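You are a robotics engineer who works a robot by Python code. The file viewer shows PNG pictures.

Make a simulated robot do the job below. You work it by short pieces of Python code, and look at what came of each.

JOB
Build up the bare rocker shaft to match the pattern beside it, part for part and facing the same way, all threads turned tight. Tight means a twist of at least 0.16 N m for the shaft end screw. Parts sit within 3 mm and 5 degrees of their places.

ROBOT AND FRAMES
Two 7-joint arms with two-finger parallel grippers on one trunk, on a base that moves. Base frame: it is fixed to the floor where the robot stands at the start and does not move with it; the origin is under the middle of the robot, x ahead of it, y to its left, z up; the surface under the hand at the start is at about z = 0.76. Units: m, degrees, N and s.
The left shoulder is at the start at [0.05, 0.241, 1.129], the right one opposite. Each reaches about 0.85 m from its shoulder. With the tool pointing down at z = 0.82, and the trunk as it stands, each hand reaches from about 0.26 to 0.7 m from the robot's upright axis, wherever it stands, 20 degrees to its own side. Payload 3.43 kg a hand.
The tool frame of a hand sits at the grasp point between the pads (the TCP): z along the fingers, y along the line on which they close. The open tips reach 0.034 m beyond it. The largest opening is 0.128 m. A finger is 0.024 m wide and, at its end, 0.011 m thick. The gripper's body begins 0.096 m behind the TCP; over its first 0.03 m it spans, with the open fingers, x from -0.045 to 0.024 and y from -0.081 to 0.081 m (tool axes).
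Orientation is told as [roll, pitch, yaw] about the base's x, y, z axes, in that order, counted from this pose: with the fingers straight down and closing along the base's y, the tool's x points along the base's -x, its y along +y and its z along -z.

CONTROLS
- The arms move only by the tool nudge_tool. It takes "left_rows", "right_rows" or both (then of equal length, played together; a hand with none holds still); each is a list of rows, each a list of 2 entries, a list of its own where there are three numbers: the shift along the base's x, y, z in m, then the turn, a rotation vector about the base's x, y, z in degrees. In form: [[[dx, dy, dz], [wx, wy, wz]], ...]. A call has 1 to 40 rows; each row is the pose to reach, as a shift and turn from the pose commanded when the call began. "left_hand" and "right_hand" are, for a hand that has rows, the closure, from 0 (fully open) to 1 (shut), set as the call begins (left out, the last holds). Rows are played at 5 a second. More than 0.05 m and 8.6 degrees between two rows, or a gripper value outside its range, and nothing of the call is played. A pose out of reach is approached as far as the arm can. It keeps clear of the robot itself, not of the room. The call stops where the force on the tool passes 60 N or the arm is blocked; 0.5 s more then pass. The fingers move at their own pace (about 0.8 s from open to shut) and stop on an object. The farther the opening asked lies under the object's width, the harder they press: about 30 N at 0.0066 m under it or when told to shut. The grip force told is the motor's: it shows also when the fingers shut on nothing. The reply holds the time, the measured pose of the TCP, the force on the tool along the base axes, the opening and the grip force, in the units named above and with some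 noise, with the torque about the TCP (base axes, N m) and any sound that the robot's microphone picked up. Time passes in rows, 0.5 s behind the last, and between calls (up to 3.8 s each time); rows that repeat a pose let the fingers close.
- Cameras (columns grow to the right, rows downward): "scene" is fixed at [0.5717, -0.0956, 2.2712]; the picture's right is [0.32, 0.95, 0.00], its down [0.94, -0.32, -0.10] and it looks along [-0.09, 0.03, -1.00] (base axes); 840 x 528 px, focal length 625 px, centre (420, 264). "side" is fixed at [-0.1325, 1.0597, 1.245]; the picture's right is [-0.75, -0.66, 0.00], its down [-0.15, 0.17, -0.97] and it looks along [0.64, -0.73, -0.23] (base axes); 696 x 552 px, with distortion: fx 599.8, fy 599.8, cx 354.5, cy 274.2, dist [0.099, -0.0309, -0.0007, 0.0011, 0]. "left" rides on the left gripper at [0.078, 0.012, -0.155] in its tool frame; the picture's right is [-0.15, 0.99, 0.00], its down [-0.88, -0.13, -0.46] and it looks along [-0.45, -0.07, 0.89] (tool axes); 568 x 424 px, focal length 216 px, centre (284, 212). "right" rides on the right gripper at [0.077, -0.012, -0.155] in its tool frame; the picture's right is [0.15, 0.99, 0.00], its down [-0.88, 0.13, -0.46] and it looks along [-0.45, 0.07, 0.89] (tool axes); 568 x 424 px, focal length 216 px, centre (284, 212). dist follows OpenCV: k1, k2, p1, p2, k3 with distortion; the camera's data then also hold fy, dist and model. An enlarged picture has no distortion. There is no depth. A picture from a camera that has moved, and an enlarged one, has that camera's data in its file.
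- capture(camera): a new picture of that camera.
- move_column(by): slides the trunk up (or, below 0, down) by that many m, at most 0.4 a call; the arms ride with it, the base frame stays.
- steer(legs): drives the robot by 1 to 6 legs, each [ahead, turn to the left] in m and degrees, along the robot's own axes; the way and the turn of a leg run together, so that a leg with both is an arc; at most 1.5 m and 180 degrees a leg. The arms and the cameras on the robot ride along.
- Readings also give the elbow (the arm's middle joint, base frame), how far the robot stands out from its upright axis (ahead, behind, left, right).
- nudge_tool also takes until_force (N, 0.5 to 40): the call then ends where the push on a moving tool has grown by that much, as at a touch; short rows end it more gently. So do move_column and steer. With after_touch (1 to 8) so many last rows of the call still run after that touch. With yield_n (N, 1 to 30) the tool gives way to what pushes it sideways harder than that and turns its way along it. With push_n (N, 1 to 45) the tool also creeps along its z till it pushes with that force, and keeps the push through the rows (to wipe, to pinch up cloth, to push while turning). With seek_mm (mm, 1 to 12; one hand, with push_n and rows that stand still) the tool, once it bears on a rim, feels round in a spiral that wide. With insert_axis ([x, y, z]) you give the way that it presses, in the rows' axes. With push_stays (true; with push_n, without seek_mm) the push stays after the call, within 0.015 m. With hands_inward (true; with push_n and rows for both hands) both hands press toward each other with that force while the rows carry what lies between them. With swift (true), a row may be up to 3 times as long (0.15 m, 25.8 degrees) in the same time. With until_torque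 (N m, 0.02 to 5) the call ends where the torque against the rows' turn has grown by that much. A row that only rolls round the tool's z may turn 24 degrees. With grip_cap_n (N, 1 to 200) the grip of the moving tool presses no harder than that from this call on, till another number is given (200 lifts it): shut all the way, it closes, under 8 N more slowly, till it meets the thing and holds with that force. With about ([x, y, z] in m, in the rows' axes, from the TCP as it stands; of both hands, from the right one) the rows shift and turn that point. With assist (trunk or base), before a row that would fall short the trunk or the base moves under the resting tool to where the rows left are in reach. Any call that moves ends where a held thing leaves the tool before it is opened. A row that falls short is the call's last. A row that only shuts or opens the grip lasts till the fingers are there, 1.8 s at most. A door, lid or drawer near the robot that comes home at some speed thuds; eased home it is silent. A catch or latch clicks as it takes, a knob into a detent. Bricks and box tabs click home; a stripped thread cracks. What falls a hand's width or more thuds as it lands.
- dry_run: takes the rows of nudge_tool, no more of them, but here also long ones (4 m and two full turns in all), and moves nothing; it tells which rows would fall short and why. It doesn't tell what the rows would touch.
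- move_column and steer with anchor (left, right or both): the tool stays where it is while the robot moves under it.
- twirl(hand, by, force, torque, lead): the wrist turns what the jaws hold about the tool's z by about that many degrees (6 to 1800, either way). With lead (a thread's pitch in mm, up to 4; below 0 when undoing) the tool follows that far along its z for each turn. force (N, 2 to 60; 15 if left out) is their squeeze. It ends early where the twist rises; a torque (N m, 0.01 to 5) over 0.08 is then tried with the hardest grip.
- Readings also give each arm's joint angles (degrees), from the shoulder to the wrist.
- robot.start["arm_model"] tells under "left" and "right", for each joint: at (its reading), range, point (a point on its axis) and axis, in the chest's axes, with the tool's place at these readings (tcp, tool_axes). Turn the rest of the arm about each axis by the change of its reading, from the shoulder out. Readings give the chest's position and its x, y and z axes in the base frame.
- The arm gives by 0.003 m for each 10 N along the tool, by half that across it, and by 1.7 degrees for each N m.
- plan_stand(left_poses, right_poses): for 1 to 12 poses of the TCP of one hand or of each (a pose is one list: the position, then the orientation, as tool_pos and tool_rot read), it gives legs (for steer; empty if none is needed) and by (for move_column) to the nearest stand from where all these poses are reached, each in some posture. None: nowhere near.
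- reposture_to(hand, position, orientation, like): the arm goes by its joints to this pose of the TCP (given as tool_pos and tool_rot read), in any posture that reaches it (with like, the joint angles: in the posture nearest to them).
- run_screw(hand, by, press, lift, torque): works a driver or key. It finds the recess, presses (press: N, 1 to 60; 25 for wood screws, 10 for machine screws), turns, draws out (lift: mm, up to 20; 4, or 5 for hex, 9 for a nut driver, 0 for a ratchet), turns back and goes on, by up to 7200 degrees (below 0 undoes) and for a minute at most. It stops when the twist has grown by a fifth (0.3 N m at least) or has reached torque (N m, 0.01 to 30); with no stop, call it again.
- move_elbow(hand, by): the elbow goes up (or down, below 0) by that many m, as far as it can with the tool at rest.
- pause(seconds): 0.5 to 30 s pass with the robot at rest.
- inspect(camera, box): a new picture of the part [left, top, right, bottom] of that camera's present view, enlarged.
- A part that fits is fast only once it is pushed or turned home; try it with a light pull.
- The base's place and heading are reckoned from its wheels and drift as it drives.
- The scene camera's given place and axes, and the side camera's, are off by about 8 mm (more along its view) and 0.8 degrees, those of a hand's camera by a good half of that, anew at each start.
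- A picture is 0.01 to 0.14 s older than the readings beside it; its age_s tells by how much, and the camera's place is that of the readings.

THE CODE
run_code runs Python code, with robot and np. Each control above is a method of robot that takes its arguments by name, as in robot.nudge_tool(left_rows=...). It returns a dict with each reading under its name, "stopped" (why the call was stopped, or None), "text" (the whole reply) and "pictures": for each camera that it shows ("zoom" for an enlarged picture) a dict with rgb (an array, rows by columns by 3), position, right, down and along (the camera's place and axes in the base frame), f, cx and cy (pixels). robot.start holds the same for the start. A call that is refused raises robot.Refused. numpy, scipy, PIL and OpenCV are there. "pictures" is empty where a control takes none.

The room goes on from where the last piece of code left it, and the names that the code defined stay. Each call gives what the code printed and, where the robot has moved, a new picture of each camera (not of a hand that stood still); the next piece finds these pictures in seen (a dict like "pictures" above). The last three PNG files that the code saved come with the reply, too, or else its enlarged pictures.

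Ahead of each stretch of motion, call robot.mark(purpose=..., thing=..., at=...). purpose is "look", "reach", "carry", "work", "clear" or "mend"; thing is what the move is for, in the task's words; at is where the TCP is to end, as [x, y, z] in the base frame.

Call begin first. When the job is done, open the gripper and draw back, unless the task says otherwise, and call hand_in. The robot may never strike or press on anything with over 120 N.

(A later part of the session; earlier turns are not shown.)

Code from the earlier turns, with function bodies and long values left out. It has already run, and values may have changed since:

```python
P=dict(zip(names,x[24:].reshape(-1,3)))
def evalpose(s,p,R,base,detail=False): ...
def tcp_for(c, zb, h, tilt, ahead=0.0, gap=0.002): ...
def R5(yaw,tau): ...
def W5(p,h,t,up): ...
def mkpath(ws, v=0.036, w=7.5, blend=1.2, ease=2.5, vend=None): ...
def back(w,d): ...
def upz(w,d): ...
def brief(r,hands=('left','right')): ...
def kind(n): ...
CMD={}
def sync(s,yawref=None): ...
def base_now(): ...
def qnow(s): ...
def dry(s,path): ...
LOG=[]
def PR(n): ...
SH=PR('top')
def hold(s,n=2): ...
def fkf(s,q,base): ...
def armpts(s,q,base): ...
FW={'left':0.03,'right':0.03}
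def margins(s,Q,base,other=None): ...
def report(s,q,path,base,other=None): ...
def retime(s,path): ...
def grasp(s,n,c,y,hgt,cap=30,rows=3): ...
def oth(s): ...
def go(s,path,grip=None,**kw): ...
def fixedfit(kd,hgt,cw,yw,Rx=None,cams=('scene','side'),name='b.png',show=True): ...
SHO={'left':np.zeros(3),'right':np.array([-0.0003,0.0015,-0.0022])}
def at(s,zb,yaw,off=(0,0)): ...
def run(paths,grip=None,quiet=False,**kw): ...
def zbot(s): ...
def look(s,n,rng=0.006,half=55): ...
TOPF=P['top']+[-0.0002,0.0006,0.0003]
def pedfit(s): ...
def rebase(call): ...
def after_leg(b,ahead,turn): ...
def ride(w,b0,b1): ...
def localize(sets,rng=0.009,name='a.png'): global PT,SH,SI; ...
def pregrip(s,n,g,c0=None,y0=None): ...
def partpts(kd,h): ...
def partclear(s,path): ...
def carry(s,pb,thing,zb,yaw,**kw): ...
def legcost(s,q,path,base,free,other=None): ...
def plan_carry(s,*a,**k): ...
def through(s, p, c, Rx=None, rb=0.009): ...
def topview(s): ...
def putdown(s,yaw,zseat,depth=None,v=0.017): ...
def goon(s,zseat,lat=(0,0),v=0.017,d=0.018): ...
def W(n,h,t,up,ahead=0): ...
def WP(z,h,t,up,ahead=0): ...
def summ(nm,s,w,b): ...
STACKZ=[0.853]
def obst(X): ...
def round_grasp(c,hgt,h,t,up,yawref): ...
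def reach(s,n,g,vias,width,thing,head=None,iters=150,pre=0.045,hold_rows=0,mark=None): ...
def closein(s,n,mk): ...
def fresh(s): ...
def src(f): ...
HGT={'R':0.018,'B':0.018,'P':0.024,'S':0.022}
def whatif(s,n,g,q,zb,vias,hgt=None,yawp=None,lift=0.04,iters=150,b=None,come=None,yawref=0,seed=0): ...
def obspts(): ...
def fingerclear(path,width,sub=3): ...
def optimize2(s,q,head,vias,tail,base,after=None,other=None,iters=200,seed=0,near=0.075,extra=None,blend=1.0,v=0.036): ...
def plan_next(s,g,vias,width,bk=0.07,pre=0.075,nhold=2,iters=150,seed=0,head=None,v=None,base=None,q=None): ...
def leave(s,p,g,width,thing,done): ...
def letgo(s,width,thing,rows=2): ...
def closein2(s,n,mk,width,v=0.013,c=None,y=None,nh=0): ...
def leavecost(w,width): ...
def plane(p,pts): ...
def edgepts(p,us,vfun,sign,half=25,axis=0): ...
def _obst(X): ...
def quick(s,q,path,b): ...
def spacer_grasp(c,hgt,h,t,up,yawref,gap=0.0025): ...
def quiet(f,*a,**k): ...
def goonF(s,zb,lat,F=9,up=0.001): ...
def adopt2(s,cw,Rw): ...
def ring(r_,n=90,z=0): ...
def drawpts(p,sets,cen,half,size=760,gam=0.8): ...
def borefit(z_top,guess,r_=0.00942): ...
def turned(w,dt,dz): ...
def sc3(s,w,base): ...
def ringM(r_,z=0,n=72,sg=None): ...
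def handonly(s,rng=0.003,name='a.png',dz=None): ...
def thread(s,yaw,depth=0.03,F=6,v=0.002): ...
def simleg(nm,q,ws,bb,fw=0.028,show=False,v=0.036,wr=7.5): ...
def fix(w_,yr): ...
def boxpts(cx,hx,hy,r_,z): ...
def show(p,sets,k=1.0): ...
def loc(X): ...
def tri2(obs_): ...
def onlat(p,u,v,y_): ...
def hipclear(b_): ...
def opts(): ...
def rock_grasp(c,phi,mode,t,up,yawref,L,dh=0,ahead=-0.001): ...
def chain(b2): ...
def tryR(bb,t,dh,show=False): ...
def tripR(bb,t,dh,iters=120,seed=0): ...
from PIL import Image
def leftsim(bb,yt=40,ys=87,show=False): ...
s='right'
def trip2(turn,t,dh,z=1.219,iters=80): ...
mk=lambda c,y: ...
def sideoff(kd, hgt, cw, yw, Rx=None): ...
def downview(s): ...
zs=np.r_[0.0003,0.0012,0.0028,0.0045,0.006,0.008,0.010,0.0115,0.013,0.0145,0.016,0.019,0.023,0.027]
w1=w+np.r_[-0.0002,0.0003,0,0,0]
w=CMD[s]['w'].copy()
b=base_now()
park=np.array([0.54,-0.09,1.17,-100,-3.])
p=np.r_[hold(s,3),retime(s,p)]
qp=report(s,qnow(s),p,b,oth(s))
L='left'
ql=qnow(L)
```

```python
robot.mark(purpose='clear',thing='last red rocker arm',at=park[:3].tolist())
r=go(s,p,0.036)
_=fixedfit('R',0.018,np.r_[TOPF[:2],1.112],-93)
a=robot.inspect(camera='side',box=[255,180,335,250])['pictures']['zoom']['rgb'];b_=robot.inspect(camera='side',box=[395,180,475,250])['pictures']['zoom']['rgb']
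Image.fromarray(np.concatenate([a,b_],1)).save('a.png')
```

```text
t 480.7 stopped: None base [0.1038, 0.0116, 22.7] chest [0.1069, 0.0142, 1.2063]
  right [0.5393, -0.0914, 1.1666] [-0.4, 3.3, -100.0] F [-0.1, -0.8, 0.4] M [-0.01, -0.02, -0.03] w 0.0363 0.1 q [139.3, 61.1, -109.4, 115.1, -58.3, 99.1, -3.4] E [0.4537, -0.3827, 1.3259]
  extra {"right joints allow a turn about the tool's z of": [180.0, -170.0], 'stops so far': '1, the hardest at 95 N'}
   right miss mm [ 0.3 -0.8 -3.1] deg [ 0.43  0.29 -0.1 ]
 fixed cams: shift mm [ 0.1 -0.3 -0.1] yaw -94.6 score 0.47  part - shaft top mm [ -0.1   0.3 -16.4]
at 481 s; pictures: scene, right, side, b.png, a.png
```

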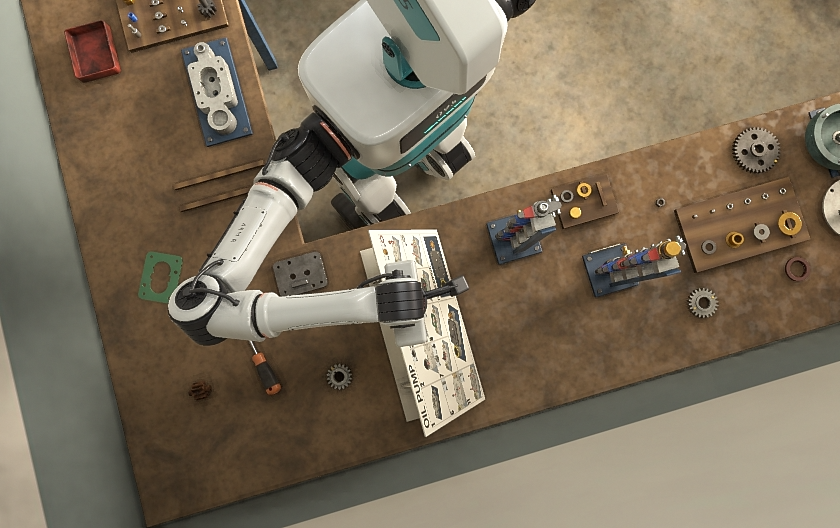

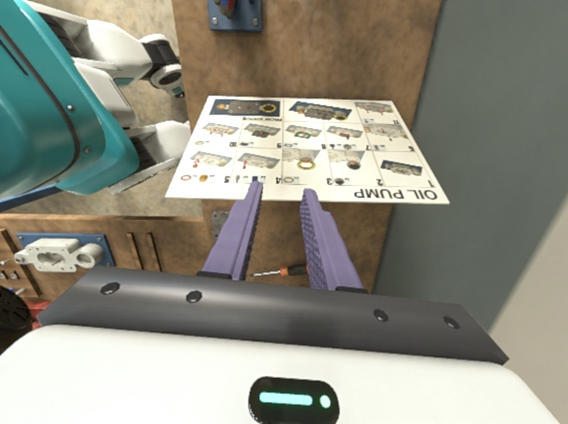

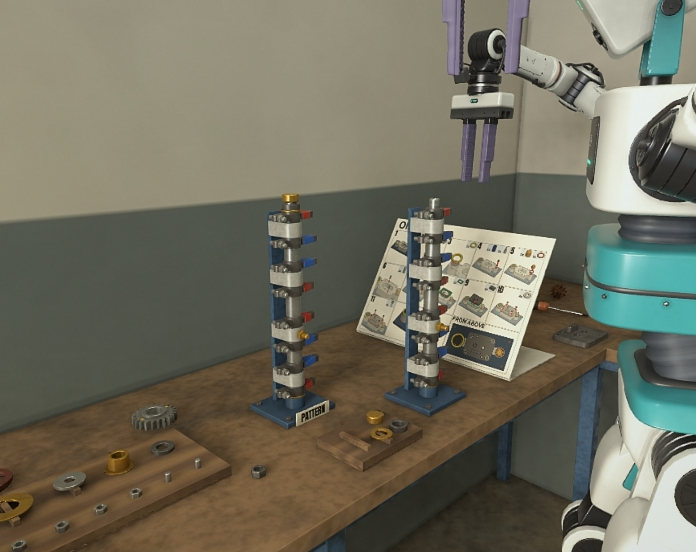

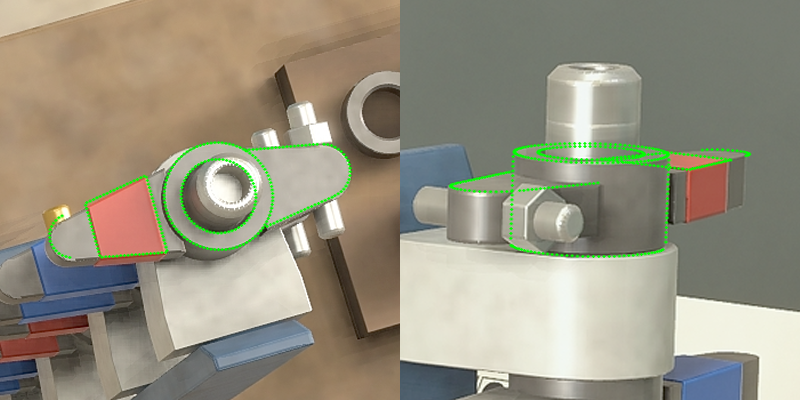

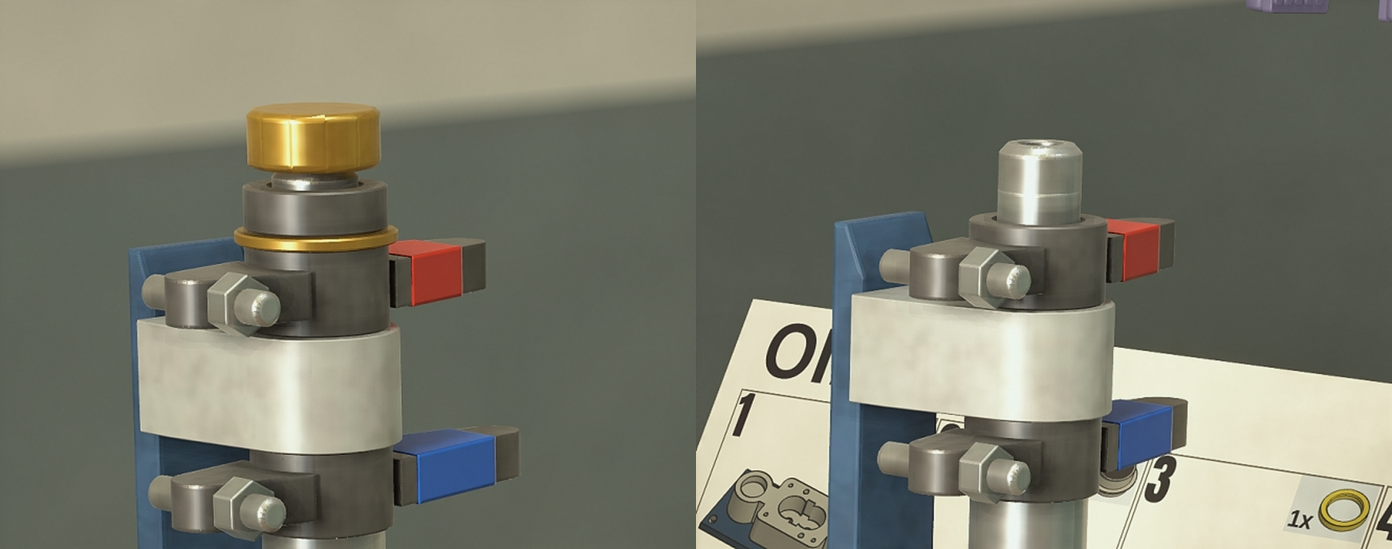

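```python
s='left';b=base_now();ql=qnow(s);FW[s]=0.027
print([ (LOG[i][2][-1].round(4)) for i in (1,2,3) if LOG[i][0]=='left'],P['W2'],HGT, kind('W1'),kind('col'),kind('scr'))
def washer_grasp(c,h=-40,t=28): return fix(W5(tcp_for(c,c[2]-0.003,h,t,ahead=-0.004,gap=-0.0045),h,t,1),140)
gW=washer_grasp(PR('W1'));pre=back(gW,0.09);print(gW,pre)
e=evalpose(s,pre[:3],R5(*pre[3:]),b);ok=np.where((e['Q'][:,1]<100)&(e['jm']>5)&(e['Q'][:,5]>0))[0]
for i in ok[::2]: print(e['Q'][i].round(0),e['E'][i].round(2),e['jm'][i].round(0))
i=ok[np.argmin(np.abs(e['Q'][ok][:,2]+85))];qe=e['Q'][i]
Q=np.linspace(ql,qe,13);D=margins(s,Q,b,oth(s));print({k:round(float(v.min()),3) for k,v in D.items() if v.min()<0.15})
print(np.array([np.r_[fkf(s,q_,b)[0],fkf(s,q_,b)[1][:,2]] for q_ in Q]).round(2))
q=report(s,qe,mkpath([pre,gW]),b)
top=fix(WP(1.142,-75,28,1),105);bot=fix(WP(1.107,-75,28,1),105)
q=report(s,q,mkpath([gW,upz(gW,0.05),np.array([0.40,0.33,1.14,115,-28]),upz(top,0.03)+[-0.01,0.04,0,0,0],upz(top,0.015),top,bot]),b,oth(s))
gC=fix(W5(tcp_for(PR('col'),PR('col')[2]-0.01,-15,25,ahead=-0.004,gap=0.0012),-15,25,1),160)
q=report(s,q,mkpath([bot,back(bot,0.05),np.array([0.39,0.32,1.10,130,-26]),back(gC,0.1),gC]),b,oth(s))
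top=fix(WP(1.142,-50,25,1),130);bot=fix(WP(1.116,-50,25,1),130)
q=report(s,q,mkpath([gC,upz(gC,0.05),np.array([0.39,0.32,1.13,140,-25]),upz(top,0.03)+[-0.02,0.04,0,0,0],upz(top,0.015),top,bot]),b,oth(s))
gS_=np.r_[PR('scr')[:2],0.812,150,0]
q=report(s,q,mkpath([bot,back(bot,0.05),np.array([0.41,0.33,1.10,140,-10]),upz(gS_,0.1),gS_]),b,oth(s))
top=np.r_[SH[:2],1.19,130,0]
q=report(s,q,mkpath([gS_,upz(gS_,0.05),np.array([0.42,0.33,1.16,140,0]),upz(top,0.02)+[-0.01,0.04,0,0,0],upz(top,0.01),top,upz(top,-0.025)]),b,oth(s))
```

```text
[array([ 0.4119,  0.4257,  0.8164, 24.9474, 38.2347]), array([ 0.4112,  0.4262,  0.8138, 25.    , 38.    ]), array([ 0.4112,  0.4262,  0.8138, 25.    , 38.    ])] [0.4238 0.4267 0.7856] {'R': 0.018, 'B': 0.018, 'P': 0.024, 'S': 0.022} W col scr
[  0.3959   0.4003   0.8152 140.     -28.    ] [  0.3635   0.4275   0.8947 140.     -28.    ]
[ 115.  -15.  139.  119.   98.   69. -161.] [0.34 0.3  1.32] 8.0
[   4.   35.    8.  119. -117.  103.  -42.] [0.02 0.44 0.96] 12.0
[   3.   43.    3.  119. -112.   95.  -39.] [0.   0.47 0.98] 20.0
[   3.   52.   -2.  119. -107.   86.  -36.] [-0.01  0.49  1.02] 25.0
[   5.   60.   -8.  119. -102.   78.  -34.] [-0.02  0.51  1.05] 25.0
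[  9.  69. -18. 119. -98.  69. -32.] [-0.02  0.53  1.09] 25.0
[ 21.  76. -35. 119. -93.  61. -31.] [-0.02  0.55  1.13] 25.0
[ 58.  81. -76. 119. -89.  52. -31.] [-0.01  0.56  1.18] 25.0
[ 108.   79. -131.  119.  -83.   43.  -32.] [0.01 0.56 1.22] 16.0
{'f_table': 0.097}
[[ 0.17  0.55  1.33  0.12 -0.23 -0.97]
 [ 0.17  0.58  1.28  0.14 -0.22 -0.96]
 [ 0.17  0.6   1.24  0.16 -0.22 -0.96]
 [ 0.17  0.61  1.19  0.17 -0.21 -0.96]
 [ 0.18  0.62  1.14  0.17 -0.21 -0.96]
 [ 0.19  0.62  1.09  0.18 -0.21 -0.96]
 [ 0.21  0.61  1.05  0.19 -0.2  -0.96]
 [ 0.23  0.6   1.01  0.2  -0.2  -0.96]
 [ 0.26  0.58  0.97  0.22 -0.21 -0.95]
 [ 0.29  0.55  0.95  0.25 -0.22 -0.94]
 [ 0.31  0.52  0.92  0.28 -0.23 -0.93]
 [ 0.34  0.47  0.91  0.32 -0.26 -0.91]
 [ 0.36  0.43  0.89  0.36 -0.3  -0.88]]
 n=5 err 0.0001 jm [113.  67.  66.  25.  64.  64. 142.] dq 4 end [  52.   69.  -81.  111. -100.   45.  -25.] E [0.04 0.56 1.13] {'f_table': (0.018, 4)}
 n=18 err 0.0006 jm [ 74.  59.  67.  23.  64.  20. 144.] dq 6 end [ 92.  36. -65. 107. -69.  89. -22.] E [0.23 0.51 1.23] {'f_shaft': (-0.0, 17), 'f_post': (-0.006, 17), 'f_table': (0.025, 0)}
 n=17 err 0.0006 jm [ 76.  59.  60.   6.  30.  24. 140.] dq 9 end [  54.   63.  -87.  123. -134.   53.   32.] E [0.07 0.55 1.11] {'f_shaft': (0.0, 1), 'f_post': (-0.002, 0), 'f_table': (0.015, 16)}
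 n=18 err 0.0005 jm [ 69.  59.  60.  10.  31.  23. 141.] dq 7 end [ 98.  36. -67. 115. -76.  87.  10.] E [0.23 0.51 1.25] {'f_shaft': (-0.001, 17), 'f_post': (0.003, 17), 'f_table': (0.022, 0)}
 n=17 err 0.0006 jm [ 70.  59.  54.  28.  57.  18. 162.] dq 4 end [  70.   39.  -93.   97. -107.   77.    7.] E [0.2  0.52 1.12] {'f_shaft': (-0.001, 0), 'h_post': (0.033, 11), 'f_post': (0.007, 0), 'h_pattern': (0.026, 15), 'f_table': (0.012, 16)}
 n=18 err 0.0003 jm [ 61.  40.  55.  35.  57.   1. 161.] dq 5 end [106.  17. -73.  95. -71. 109.  11.] E [0.29 0.44 1.3 ] {'f_shaft': (0.002, 17), 'h_post': (0.028, 4), 'f_post': (0.012, 17), 'h_pattern': (0.026, 0), 'f_table': (0.019, 0)}
at 481 s; pictures: none, as the robot has not moved
```

```python
robot.mark(purpose='reach',thing='brass washer',at=gW[:3].round(4).tolist())
r=robot.reposture_to(hand='left',position=pre[:3].round(4).tolist(),orientation=[0,28,140],like=qe.round(1).tolist())
brief(r,('left',));sync('left',140);print(CMD['left']['w'])
c,y=look('left','W1')
```

```text
t 483.6 stopped: None base [0.1038, 0.0116, 22.7] chest [0.1066, 0.015, 1.2115]
  left [0.3622, 0.4272, 0.8935] [-0.1, 28.1, 140.0] F [0.1, -0.5, 0.1] M [0.0, 0.0, 0.0] w 0.0385 0.1 q [49.0, 80.5, -67.4, 118.9, -90.4, 52.3, -30.4] E [-0.0098, 0.5589, 1.174]
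  extra {'stops so far': '1, the hardest at 95 N'}
[  0.3636   0.4267   0.8942 140.1851 -28.1511]
  W1 seen vs map mm [-2.5 -0.3  0. ] yaw +0.0 score 0.86
at 484 s; pictures: scene, left, side, b.png
```

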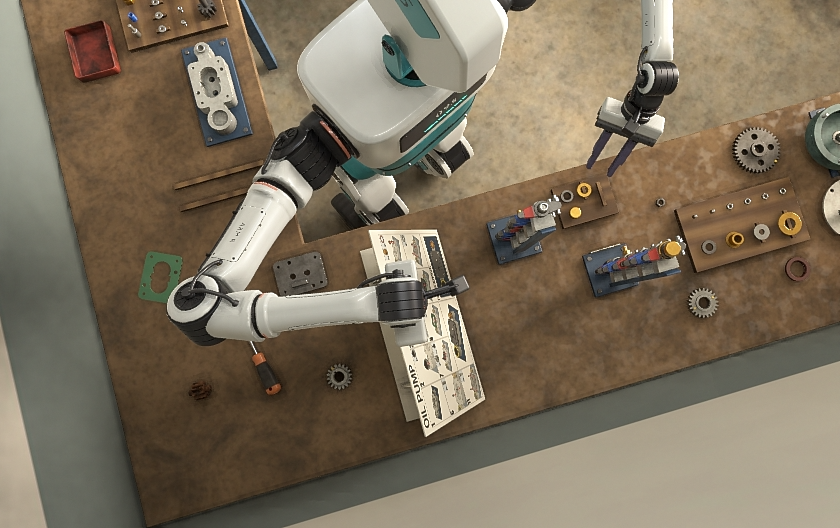

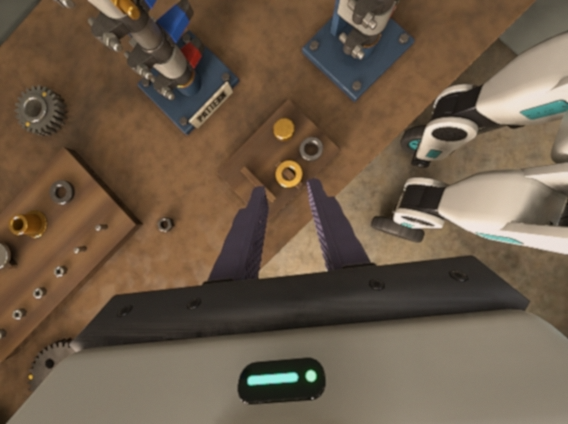

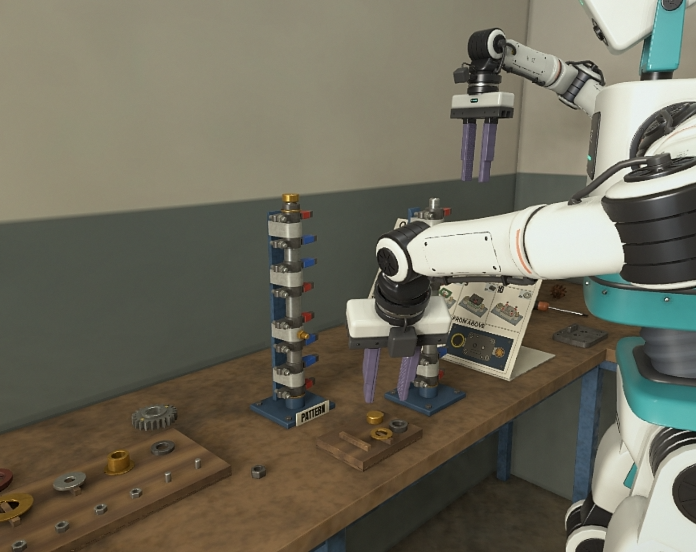

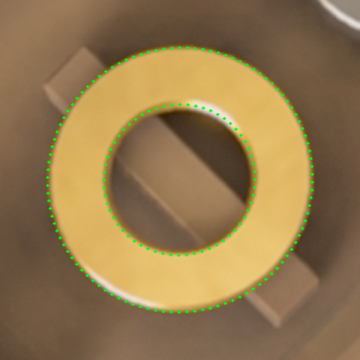

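```python
localize({'left':['W1','col','scr','boltA','boltC','boltD','pboltA']},name='c.png')
c,y=look(s,'W1')
mk=lambda c,y: washer_grasp(c)
res=closein2(s,'W1',mk,0.042,c=c,y=y,v=0.014)
if res: c,y=res
a=robot.inspect(camera='side',box=[350,400,420,455])['pictures']['zoom']['rgb'];Image.fromarray(a).save('b.png')
```

```text
l W1 [-2.6 -0.3] yaw +0.0 0.81;  l col [-2.1 -0.4] yaw +0.0 0.64;  l scr [-2.1 -0.5] yaw +0.0 0.69;  l boltA [-1.6 -0.6] yaw +0.0 0.41;  l boltC [-1.9 -1.8] yaw +0.0 0.52;  l boltD [2.7 8.3] yaw +0.0 0.14;  l pboltA [-2.9 -1.5] yaw +0.0 0.33;
 T [-0.6 -3.7] -0.33 deg resid [[-0.2, 0.4], [0.0, 0.3], [0.2, -0.0], [-0.2, 0.0], [-0.2, -1.5], [4.0, 8.6], [-0.7, -1.6]]
  W1 seen vs map mm [-0.2  0.4  0. ] yaw +0.0 score 0.85
 n=10 err 0.0004 jm [110.  67.  75.  25.  62.  63. 142.] dq 2 end [  44.   68.  -72.  111. -102.   47.  -26.] E [0.04 0.55 1.12] {'f_table': (0.018, 8)}
10 rows
t 485.7 stopped: None base [0.1039, 0.0116, 22.7] chest [0.1066, 0.015, 1.2115]
  left [0.3935, 0.4024, 0.8154] [0.2, 27.7, 140.2] F [0.8, 0.6, 0.0] M [0.02, -0.01, -0.05] w 0.0424 0.0 q [43.8, 68.1, -71.5, 110.2, -101.8, 47.2, -26.5] E [0.0356, 0.5513, 1.1213]
  extra {"left joints allow a turn about the tool's z of": [140.0, -200.0], 'stops so far': '1, the hardest at 95 N'}
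   left miss mm [-0.4  2.7  0.2] deg [0.13 0.35 0.09]
 seen vs planned mm [-1.2  0.7  0. ] yaw 0.0 score 0.78  hand off (along, closing, up) [ 0.7 -2.1  0.2] [0.1 0.3]
at 486 s; pictures: scene, left, side, c.png, a.png, b.png
```

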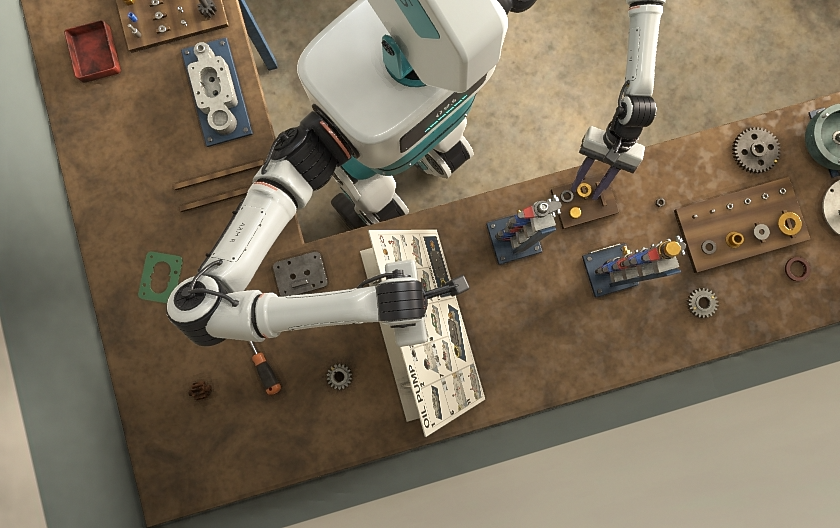

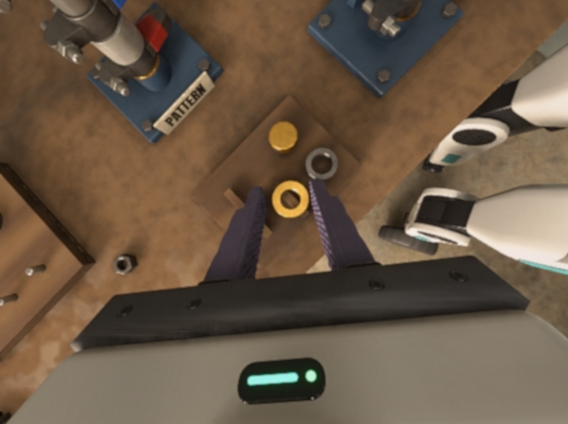

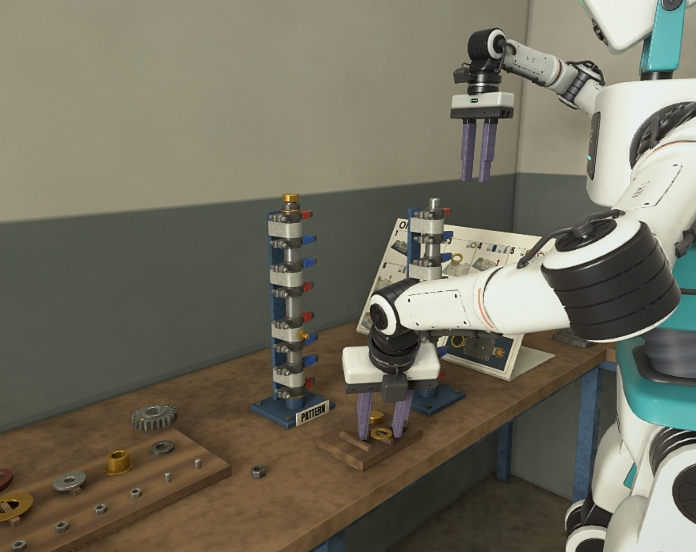

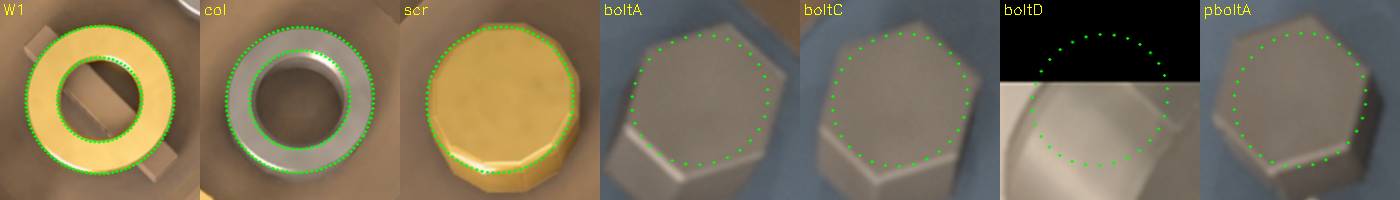

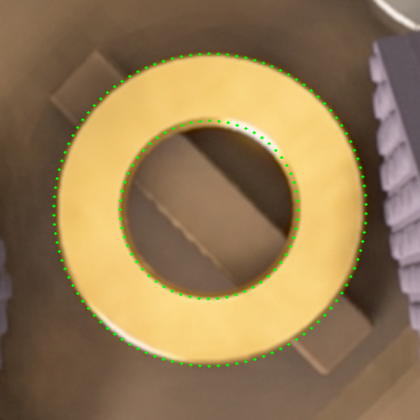

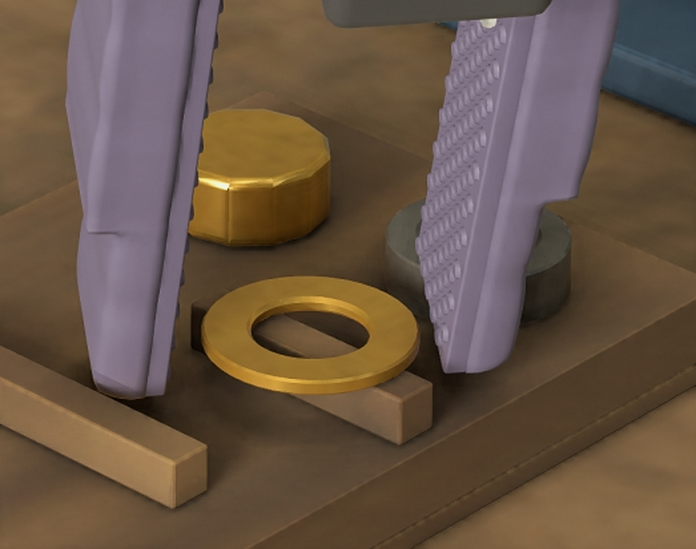

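```python
w=CMD[s]['w'].copy();r=run({s:np.array([w+np.r_[-0.0011,-0.0015,0,0,0]])},quiet=True)
grasp(s,'W1',c,y,0.003,cap=200,rows=2)
SHO[s]=np.array([0.0,0.0,0.0])
yaw=105
pb,bot=plan_carry(s,yaw,1.113,[(0.39,0.36,1.02,125,-28),(0.405,0.30,1.17,112,-28)],iters=0)
print(np.round(pb,3),bot)
sl=mkpath([at(s,1.14,yaw),bot]);print([(w_,(fingerclear(sl,w_,2).min(0)*1000).round(1)) for w_ in (0.034,0.040,0.044)])
print(dry(s,np.r_[pb,sl]))
a=robot.inspect(camera='side',box=[350,400,420,455])['pictures']['zoom']['rgb'];Image.fromarray(a).save('b.png')
```

```text
t 487.3 stopped: None base [0.1039, 0.0116, 22.7] chest [0.1066, 0.015, 1.2115]
  left [0.3909, 0.4005, 0.8154] [0.2, 27.7, 140.2] F [-0.3, -0.5, -0.7] M [-0.01, 0.02, -0.01] w 0.0329 29.8 q [43.7, 68.3, -71.5, 110.6, -102.1, 47.1, -26.1] E [0.0344, 0.5531, 1.1228]
  extra {"left joints allow a turn about the tool's z of": [140.0, -200.0], 'stops so far': '1, the hardest at 95 N'}
   left miss mm [-0.2  3.5 -0. ] deg [0.13 0.27 0.09]
 on closing moved mm [0.9 0.4 0. ] turn 0.0 score 0.72
 cl mm [-3.   0.1 30.2] tau -27.71 dyaw 140.09
 cost 3.5 [[0.39, 0.36, 1.02, 125.0, -28.0], [0.405, 0.3, 1.17, 112.0, -28.0]]
 n=17 err 0.0003 jm [ 79.  56.  76.  22.  62.  16. 144.] dq 5 end [ 90.  33. -58. 106. -70.  95. -20.] E [0.24 0.5  1.22] {'f_shaft': (0.011, 16), 'f_post': (0.023, 16), 'f_table': (0.025, 0)}
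 n=2 err 0.0004 jm [ 81.  57.  88.  36.  92.  21. 152.] dq 2 end [ 87.  35. -59. 108. -72.  93. -20.] E [0.24 0.51 1.21] {'f_shaft': (0.0, 1), 'f_post': (-0.006, 1)}
 lowest near the shaft -0.007
[[  0.392   0.398   0.822 139.775 -28.   ]
 [  0.392   0.396   0.843 139.034 -28.   ]
 [  0.392   0.392   0.876 137.359 -28.   ]
 [  0.391   0.385   0.91  134.851 -28.   ]
 [  0.391   0.378   0.944 131.918 -28.   ]
 [  0.391   0.369   0.978 128.878 -28.   ]
 [  0.392   0.36    1.011 125.875 -28.   ]
 [  0.393   0.349   1.044 122.959 -28.   ]
 [  0.396   0.337   1.076 120.115 -27.999]
 [  0.399   0.324   1.108 117.28  -27.995]
 [  0.403   0.31    1.139 114.354 -27.974]
 [  0.41    0.292   1.166 111.296 -27.92 ]
 [  0.418   0.27    1.184 108.416 -27.839]
 [  0.428   0.246   1.191 106.346 -27.766]
 [  0.438   0.225   1.184 105.365 -27.728]
 [  0.443   0.214   1.176 105.074 -27.716]
 [  0.444   0.21    1.173 105.    -27.713]] [  0.4444   0.2098   1.1441 105.     -27.7134]
[(0.034, array([7.9, 7.9])), (0.04, array([10.9,  5.6])), (0.044, array([12.9,  3.8]))]
every row is in reach
at 487 s; pictures: scene, left, side, a.png, b.png
```

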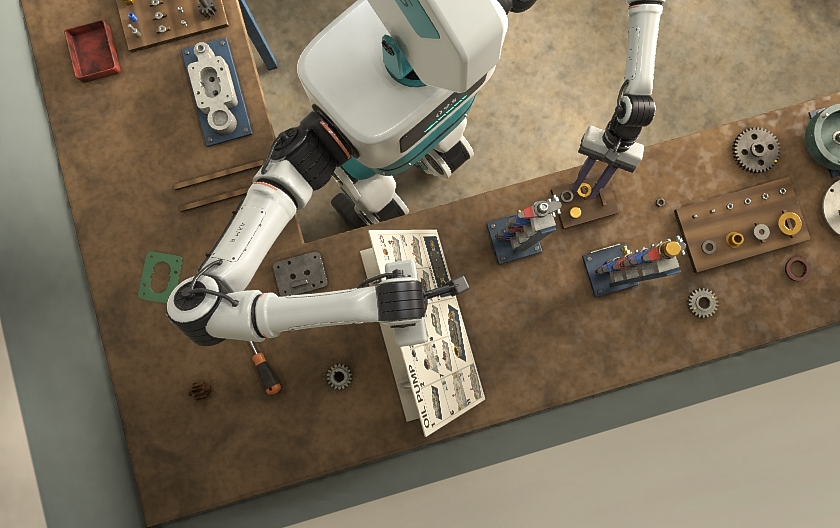

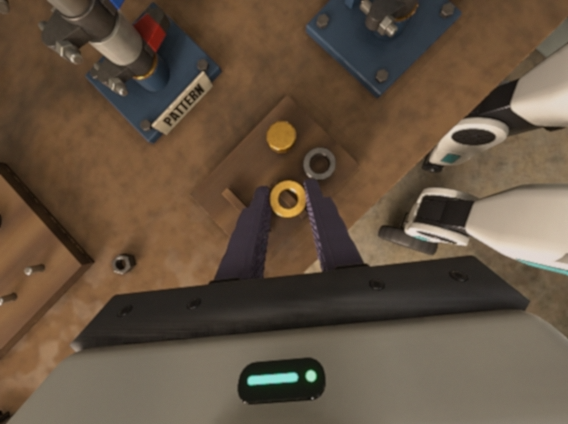

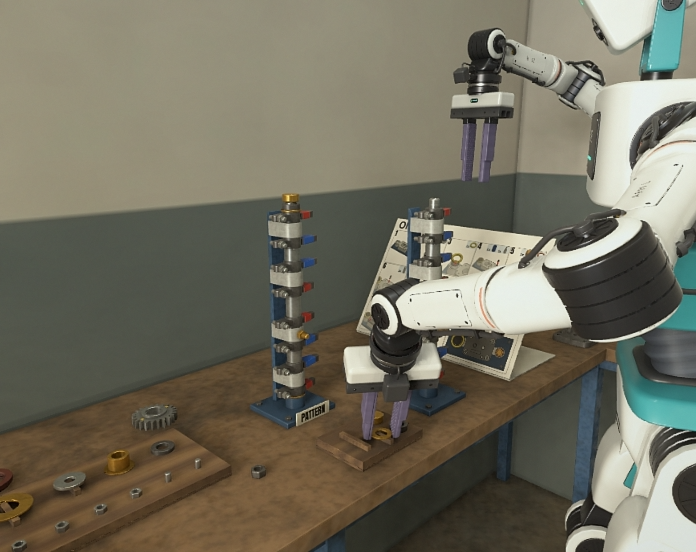

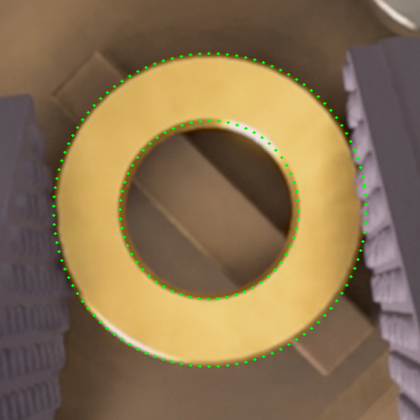

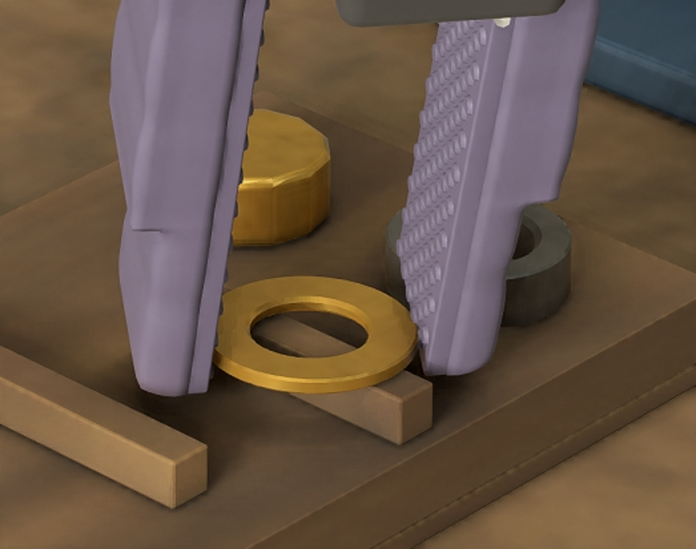

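```python
r=carry(s,pb,'brass washer',1.113,yaw)
if r and not r['stopped']:
    print(topview(s))
    a=robot.inspect(camera='side',box=[400,165,470,220])['pictures']['zoom']['rgb'];Image.fromarray(a).save('b.png')
```

```text
part clearance {'shaft': (0.013, 16), 'post': (0.029, 16)}
every row is in reach
t 491.2 stopped: None base [0.1039, 0.0116, 22.7] chest [0.1066, 0.015, 1.2117]
  left [0.4424, 0.2069, 1.1734] [0.1, 27.4, 105.0] F [-0.4, -0.1, -0.3] M [0.02, -0.01, 0.02] w 0.0329 30.1 q [91.8, 33.4, -59.5, 105.5, -68.7, 94.1, -19.7] E [0.2449, 0.506, 1.2278]
  extra {"left joints allow a turn about the tool's z of": [150.0, -200.0], 'stops so far': '1, the hardest at 95 N'}
   left miss mm [-1.4 -0.1  1. ] deg [ 0.26  0.15 -0.1 ]
 in hand: shift mm [ 0.1  0.  -0. ] turn 0.0 score 0.62 lean deg [ 0.08 -0.28]
 scene: part - shaft [ 0.5 -2.  15.6] yaw -35.5 (hand -35.5) score 0.66 offset [-1.7  0.3  0. ]
 hand: offset [-1.6  0.6  0. ] score 0.58 86
(array([-0.0017,  0.0003,  0.    ]), array([-0.0016,  0.0006,  0.    ]), np.float64(4.440892098500626e-16))
at 491 s; pictures: scene, left, side, a.png, b.png
```

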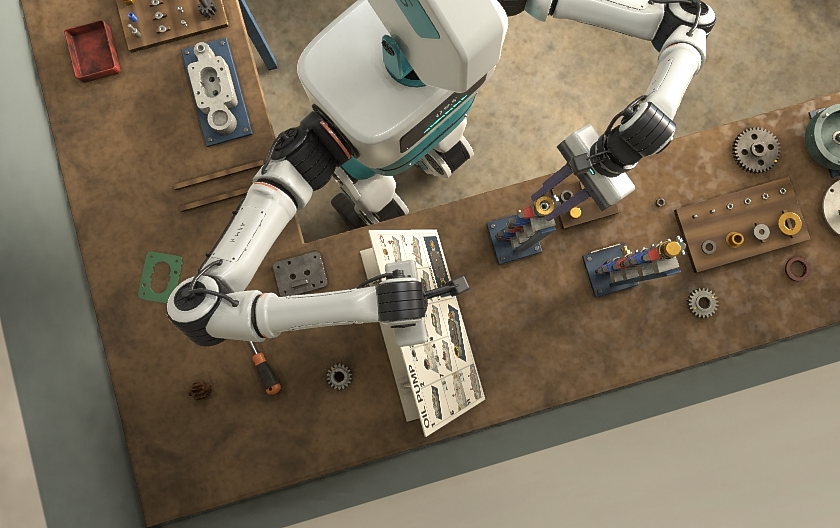

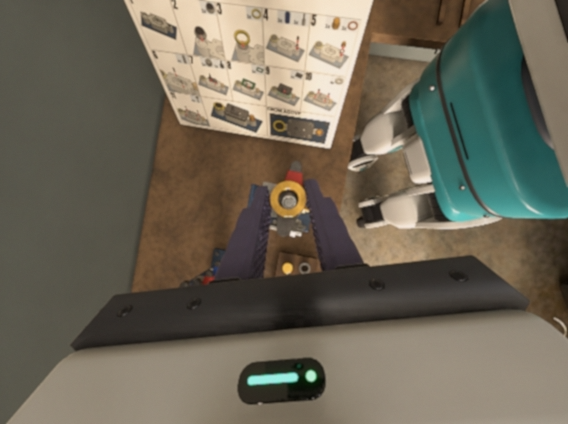

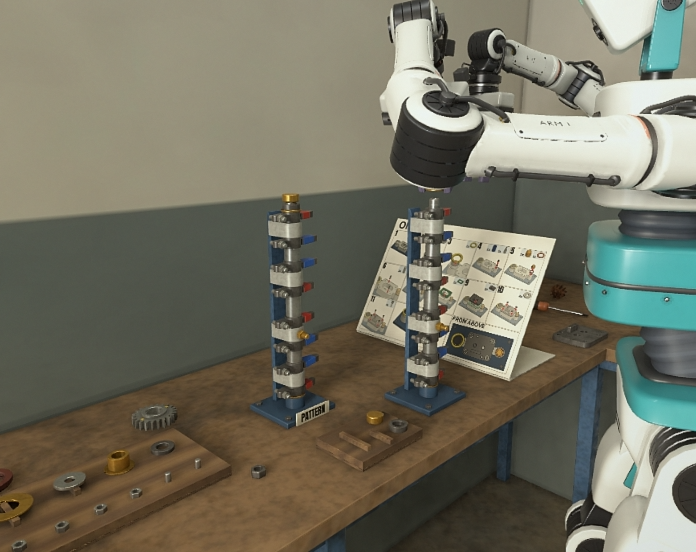

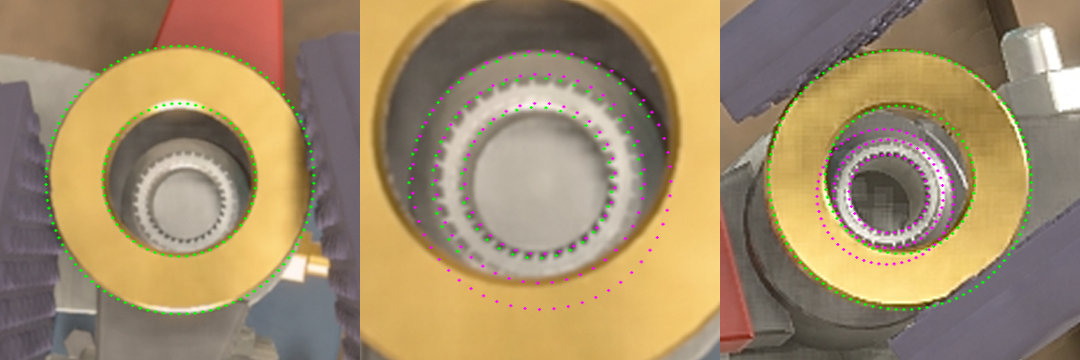

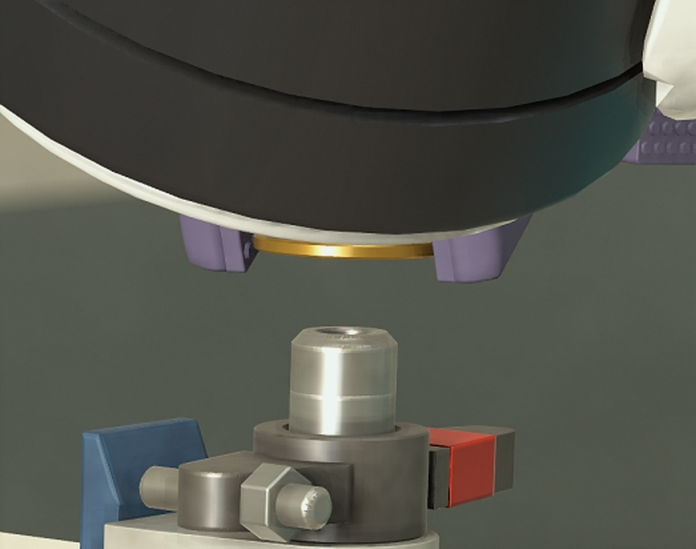

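```python
SHO[s]=np.array([-0.0016,0.0005,0.0])
w0=CMD[s]['w'].copy();w1=w0+np.r_[-0.0005,0.0020,-0.0105,0,-0.2]
r=run({s:np.array([w0+(w1-w0)*u for u in (0.3,0.65,0.9,1.0)])},until_force=4)
print(topview(s))
```

```text
t 492.5 stopped: None base [0.1039, 0.0116, 22.7] chest [0.1066, 0.015, 1.2117]
  left [0.4435, 0.2101, 1.1622] [0.1, 27.4, 105.0] F [0.0, 1.0, -0.4] M [-0.01, 0.02, -0.01] w 0.0329 29.8 q [90.3, 34.4, -59.8, 106.6, -69.6, 93.4, -20.4] E [0.237, 0.5104, 1.2224]
  extra {"left joints allow a turn about the tool's z of": [150.0, -200.0], 'stops so far': '1, the hardest at 95 N'}
   left miss mm [-1.3  0.3  0.6] deg [0.46 0.22 0.01]
 in hand: shift mm [-0. -0. -0.] turn 0.0 score 0.62 lean deg [ 0.09 -0.28]
 scene: part - shaft [-0.3  1.2  4.7] yaw -35.4 (hand -35.4) score 0.66 offset [-1.4 -0.5  0. ]
 hand: offset [-2.  -0.1  0. ] score 0.68 97
(array([-0.0014, -0.0005,  0.    ]), array([-0.002 , -0.0001,  0.    ]), np.float64(4.440892098500626e-16))
at 492 s; pictures: scene, left, side, a.png
```

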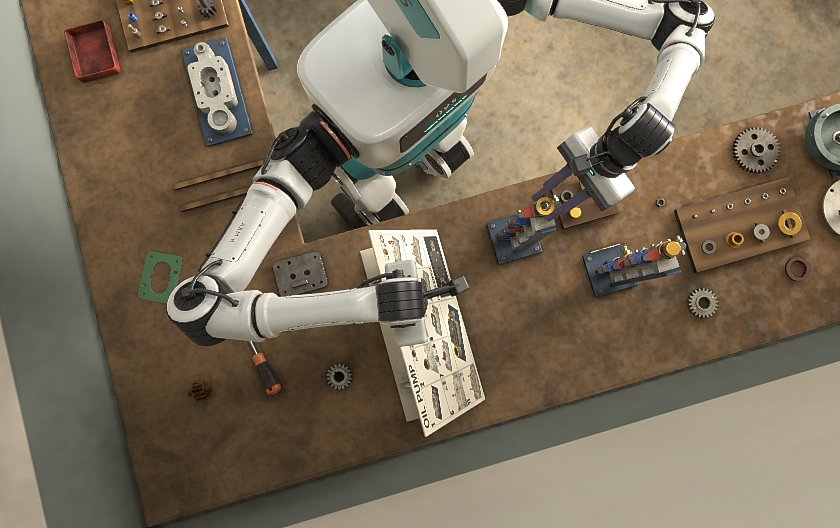

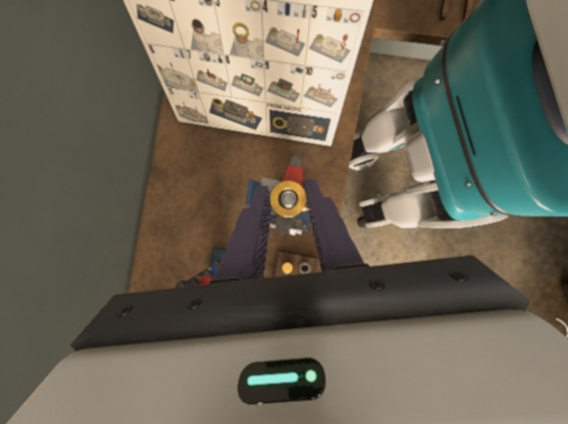

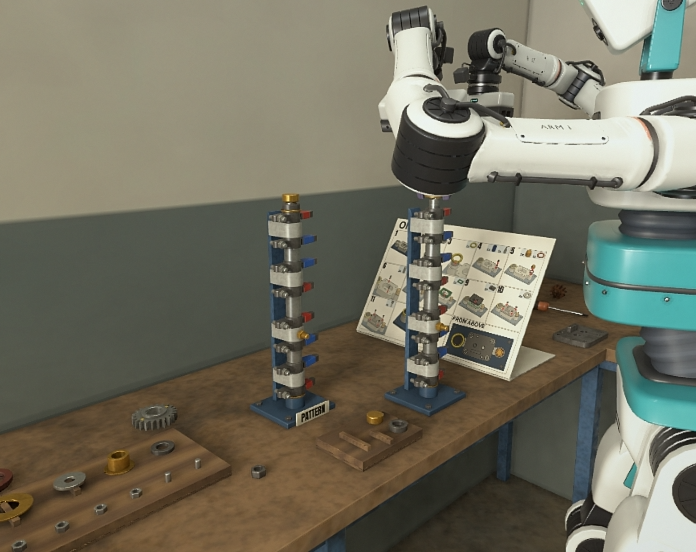

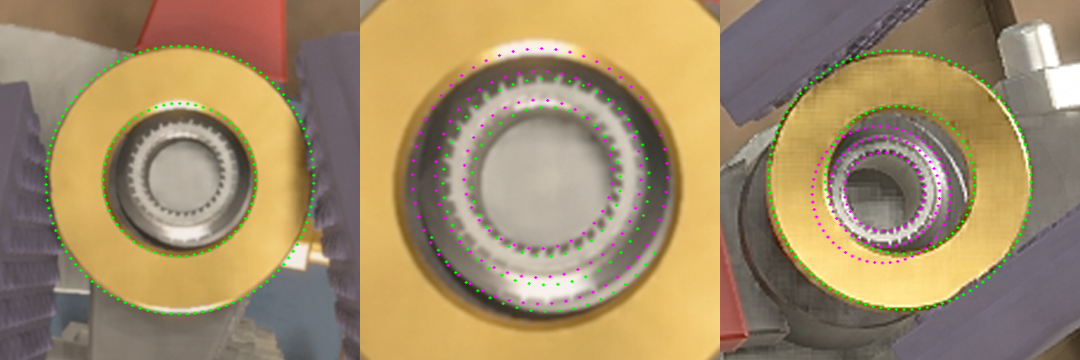

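```python
w=CMD[s]['w'].copy();w1=w+np.r_[0.0,-0.0009,0,0,0]
zs=np.r_[0.0005,0.002,0.004,0.006,0.008,0.010,0.0115,0.013,0.015,0.0168,0.018,0.0192,0.0204,0.0216]
r=run({s:np.array([upz(w1,-z) for z in zs])},until_force=4)
print(zbot(s),topview(s))
a=robot.inspect(camera='side',box=[400,180,470,235])['pictures']['zoom']['rgb'];Image.fromarray(a).save('b.png')
```

```text
t 495.8 stopped: stopped in row 14 (left hand): the force on the tool changed by as much as was asked; the commanded pose now lies on the row's line, as far along as the tool got base [0.1039, 0.0116, 22.7] chest [0.1065, 0.015, 1.2117]
  left [0.4436, 0.209, 1.1429] [0.1, 27.5, 105.0] F [0.5, -0.4, 0.8] M [-0.03, 0.02, 0.0] w 0.0329 30.3 q [88.1, 35.1, -60.7, 108.3, -71.4, 91.7, -20.7] E [0.2364, 0.5128, 1.2153]
  extra {"left joints allow a turn about the tool's z of": [150.0, -200.0], 'stops so far': '1, the hardest at 95 N'}
   left miss mm [-0.3  1.3  2.7] deg [0.39 0.31 0.03]
 in hand: shift mm [-0.3  0.1  0. ] turn 0.0 score 0.62 lean deg [ 0.18 -0.22]
 scene: part - shaft [ -0.1  -0.2 -14.8] yaw -35.4 (hand -35.4) score 0.67 offset [-0.9  0.9  0. ]
 hand: offset [-0.9  1.2  0. ] score 0.63 60
1.112174891287963 (array([-0.0009,  0.0009,  0.    ]), array([-0.0009,  0.0012,  0.    ]), np.float64(4.440892098500626e-16))
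at 496 s; pictures: scene, left, side, a.png, b.png
```

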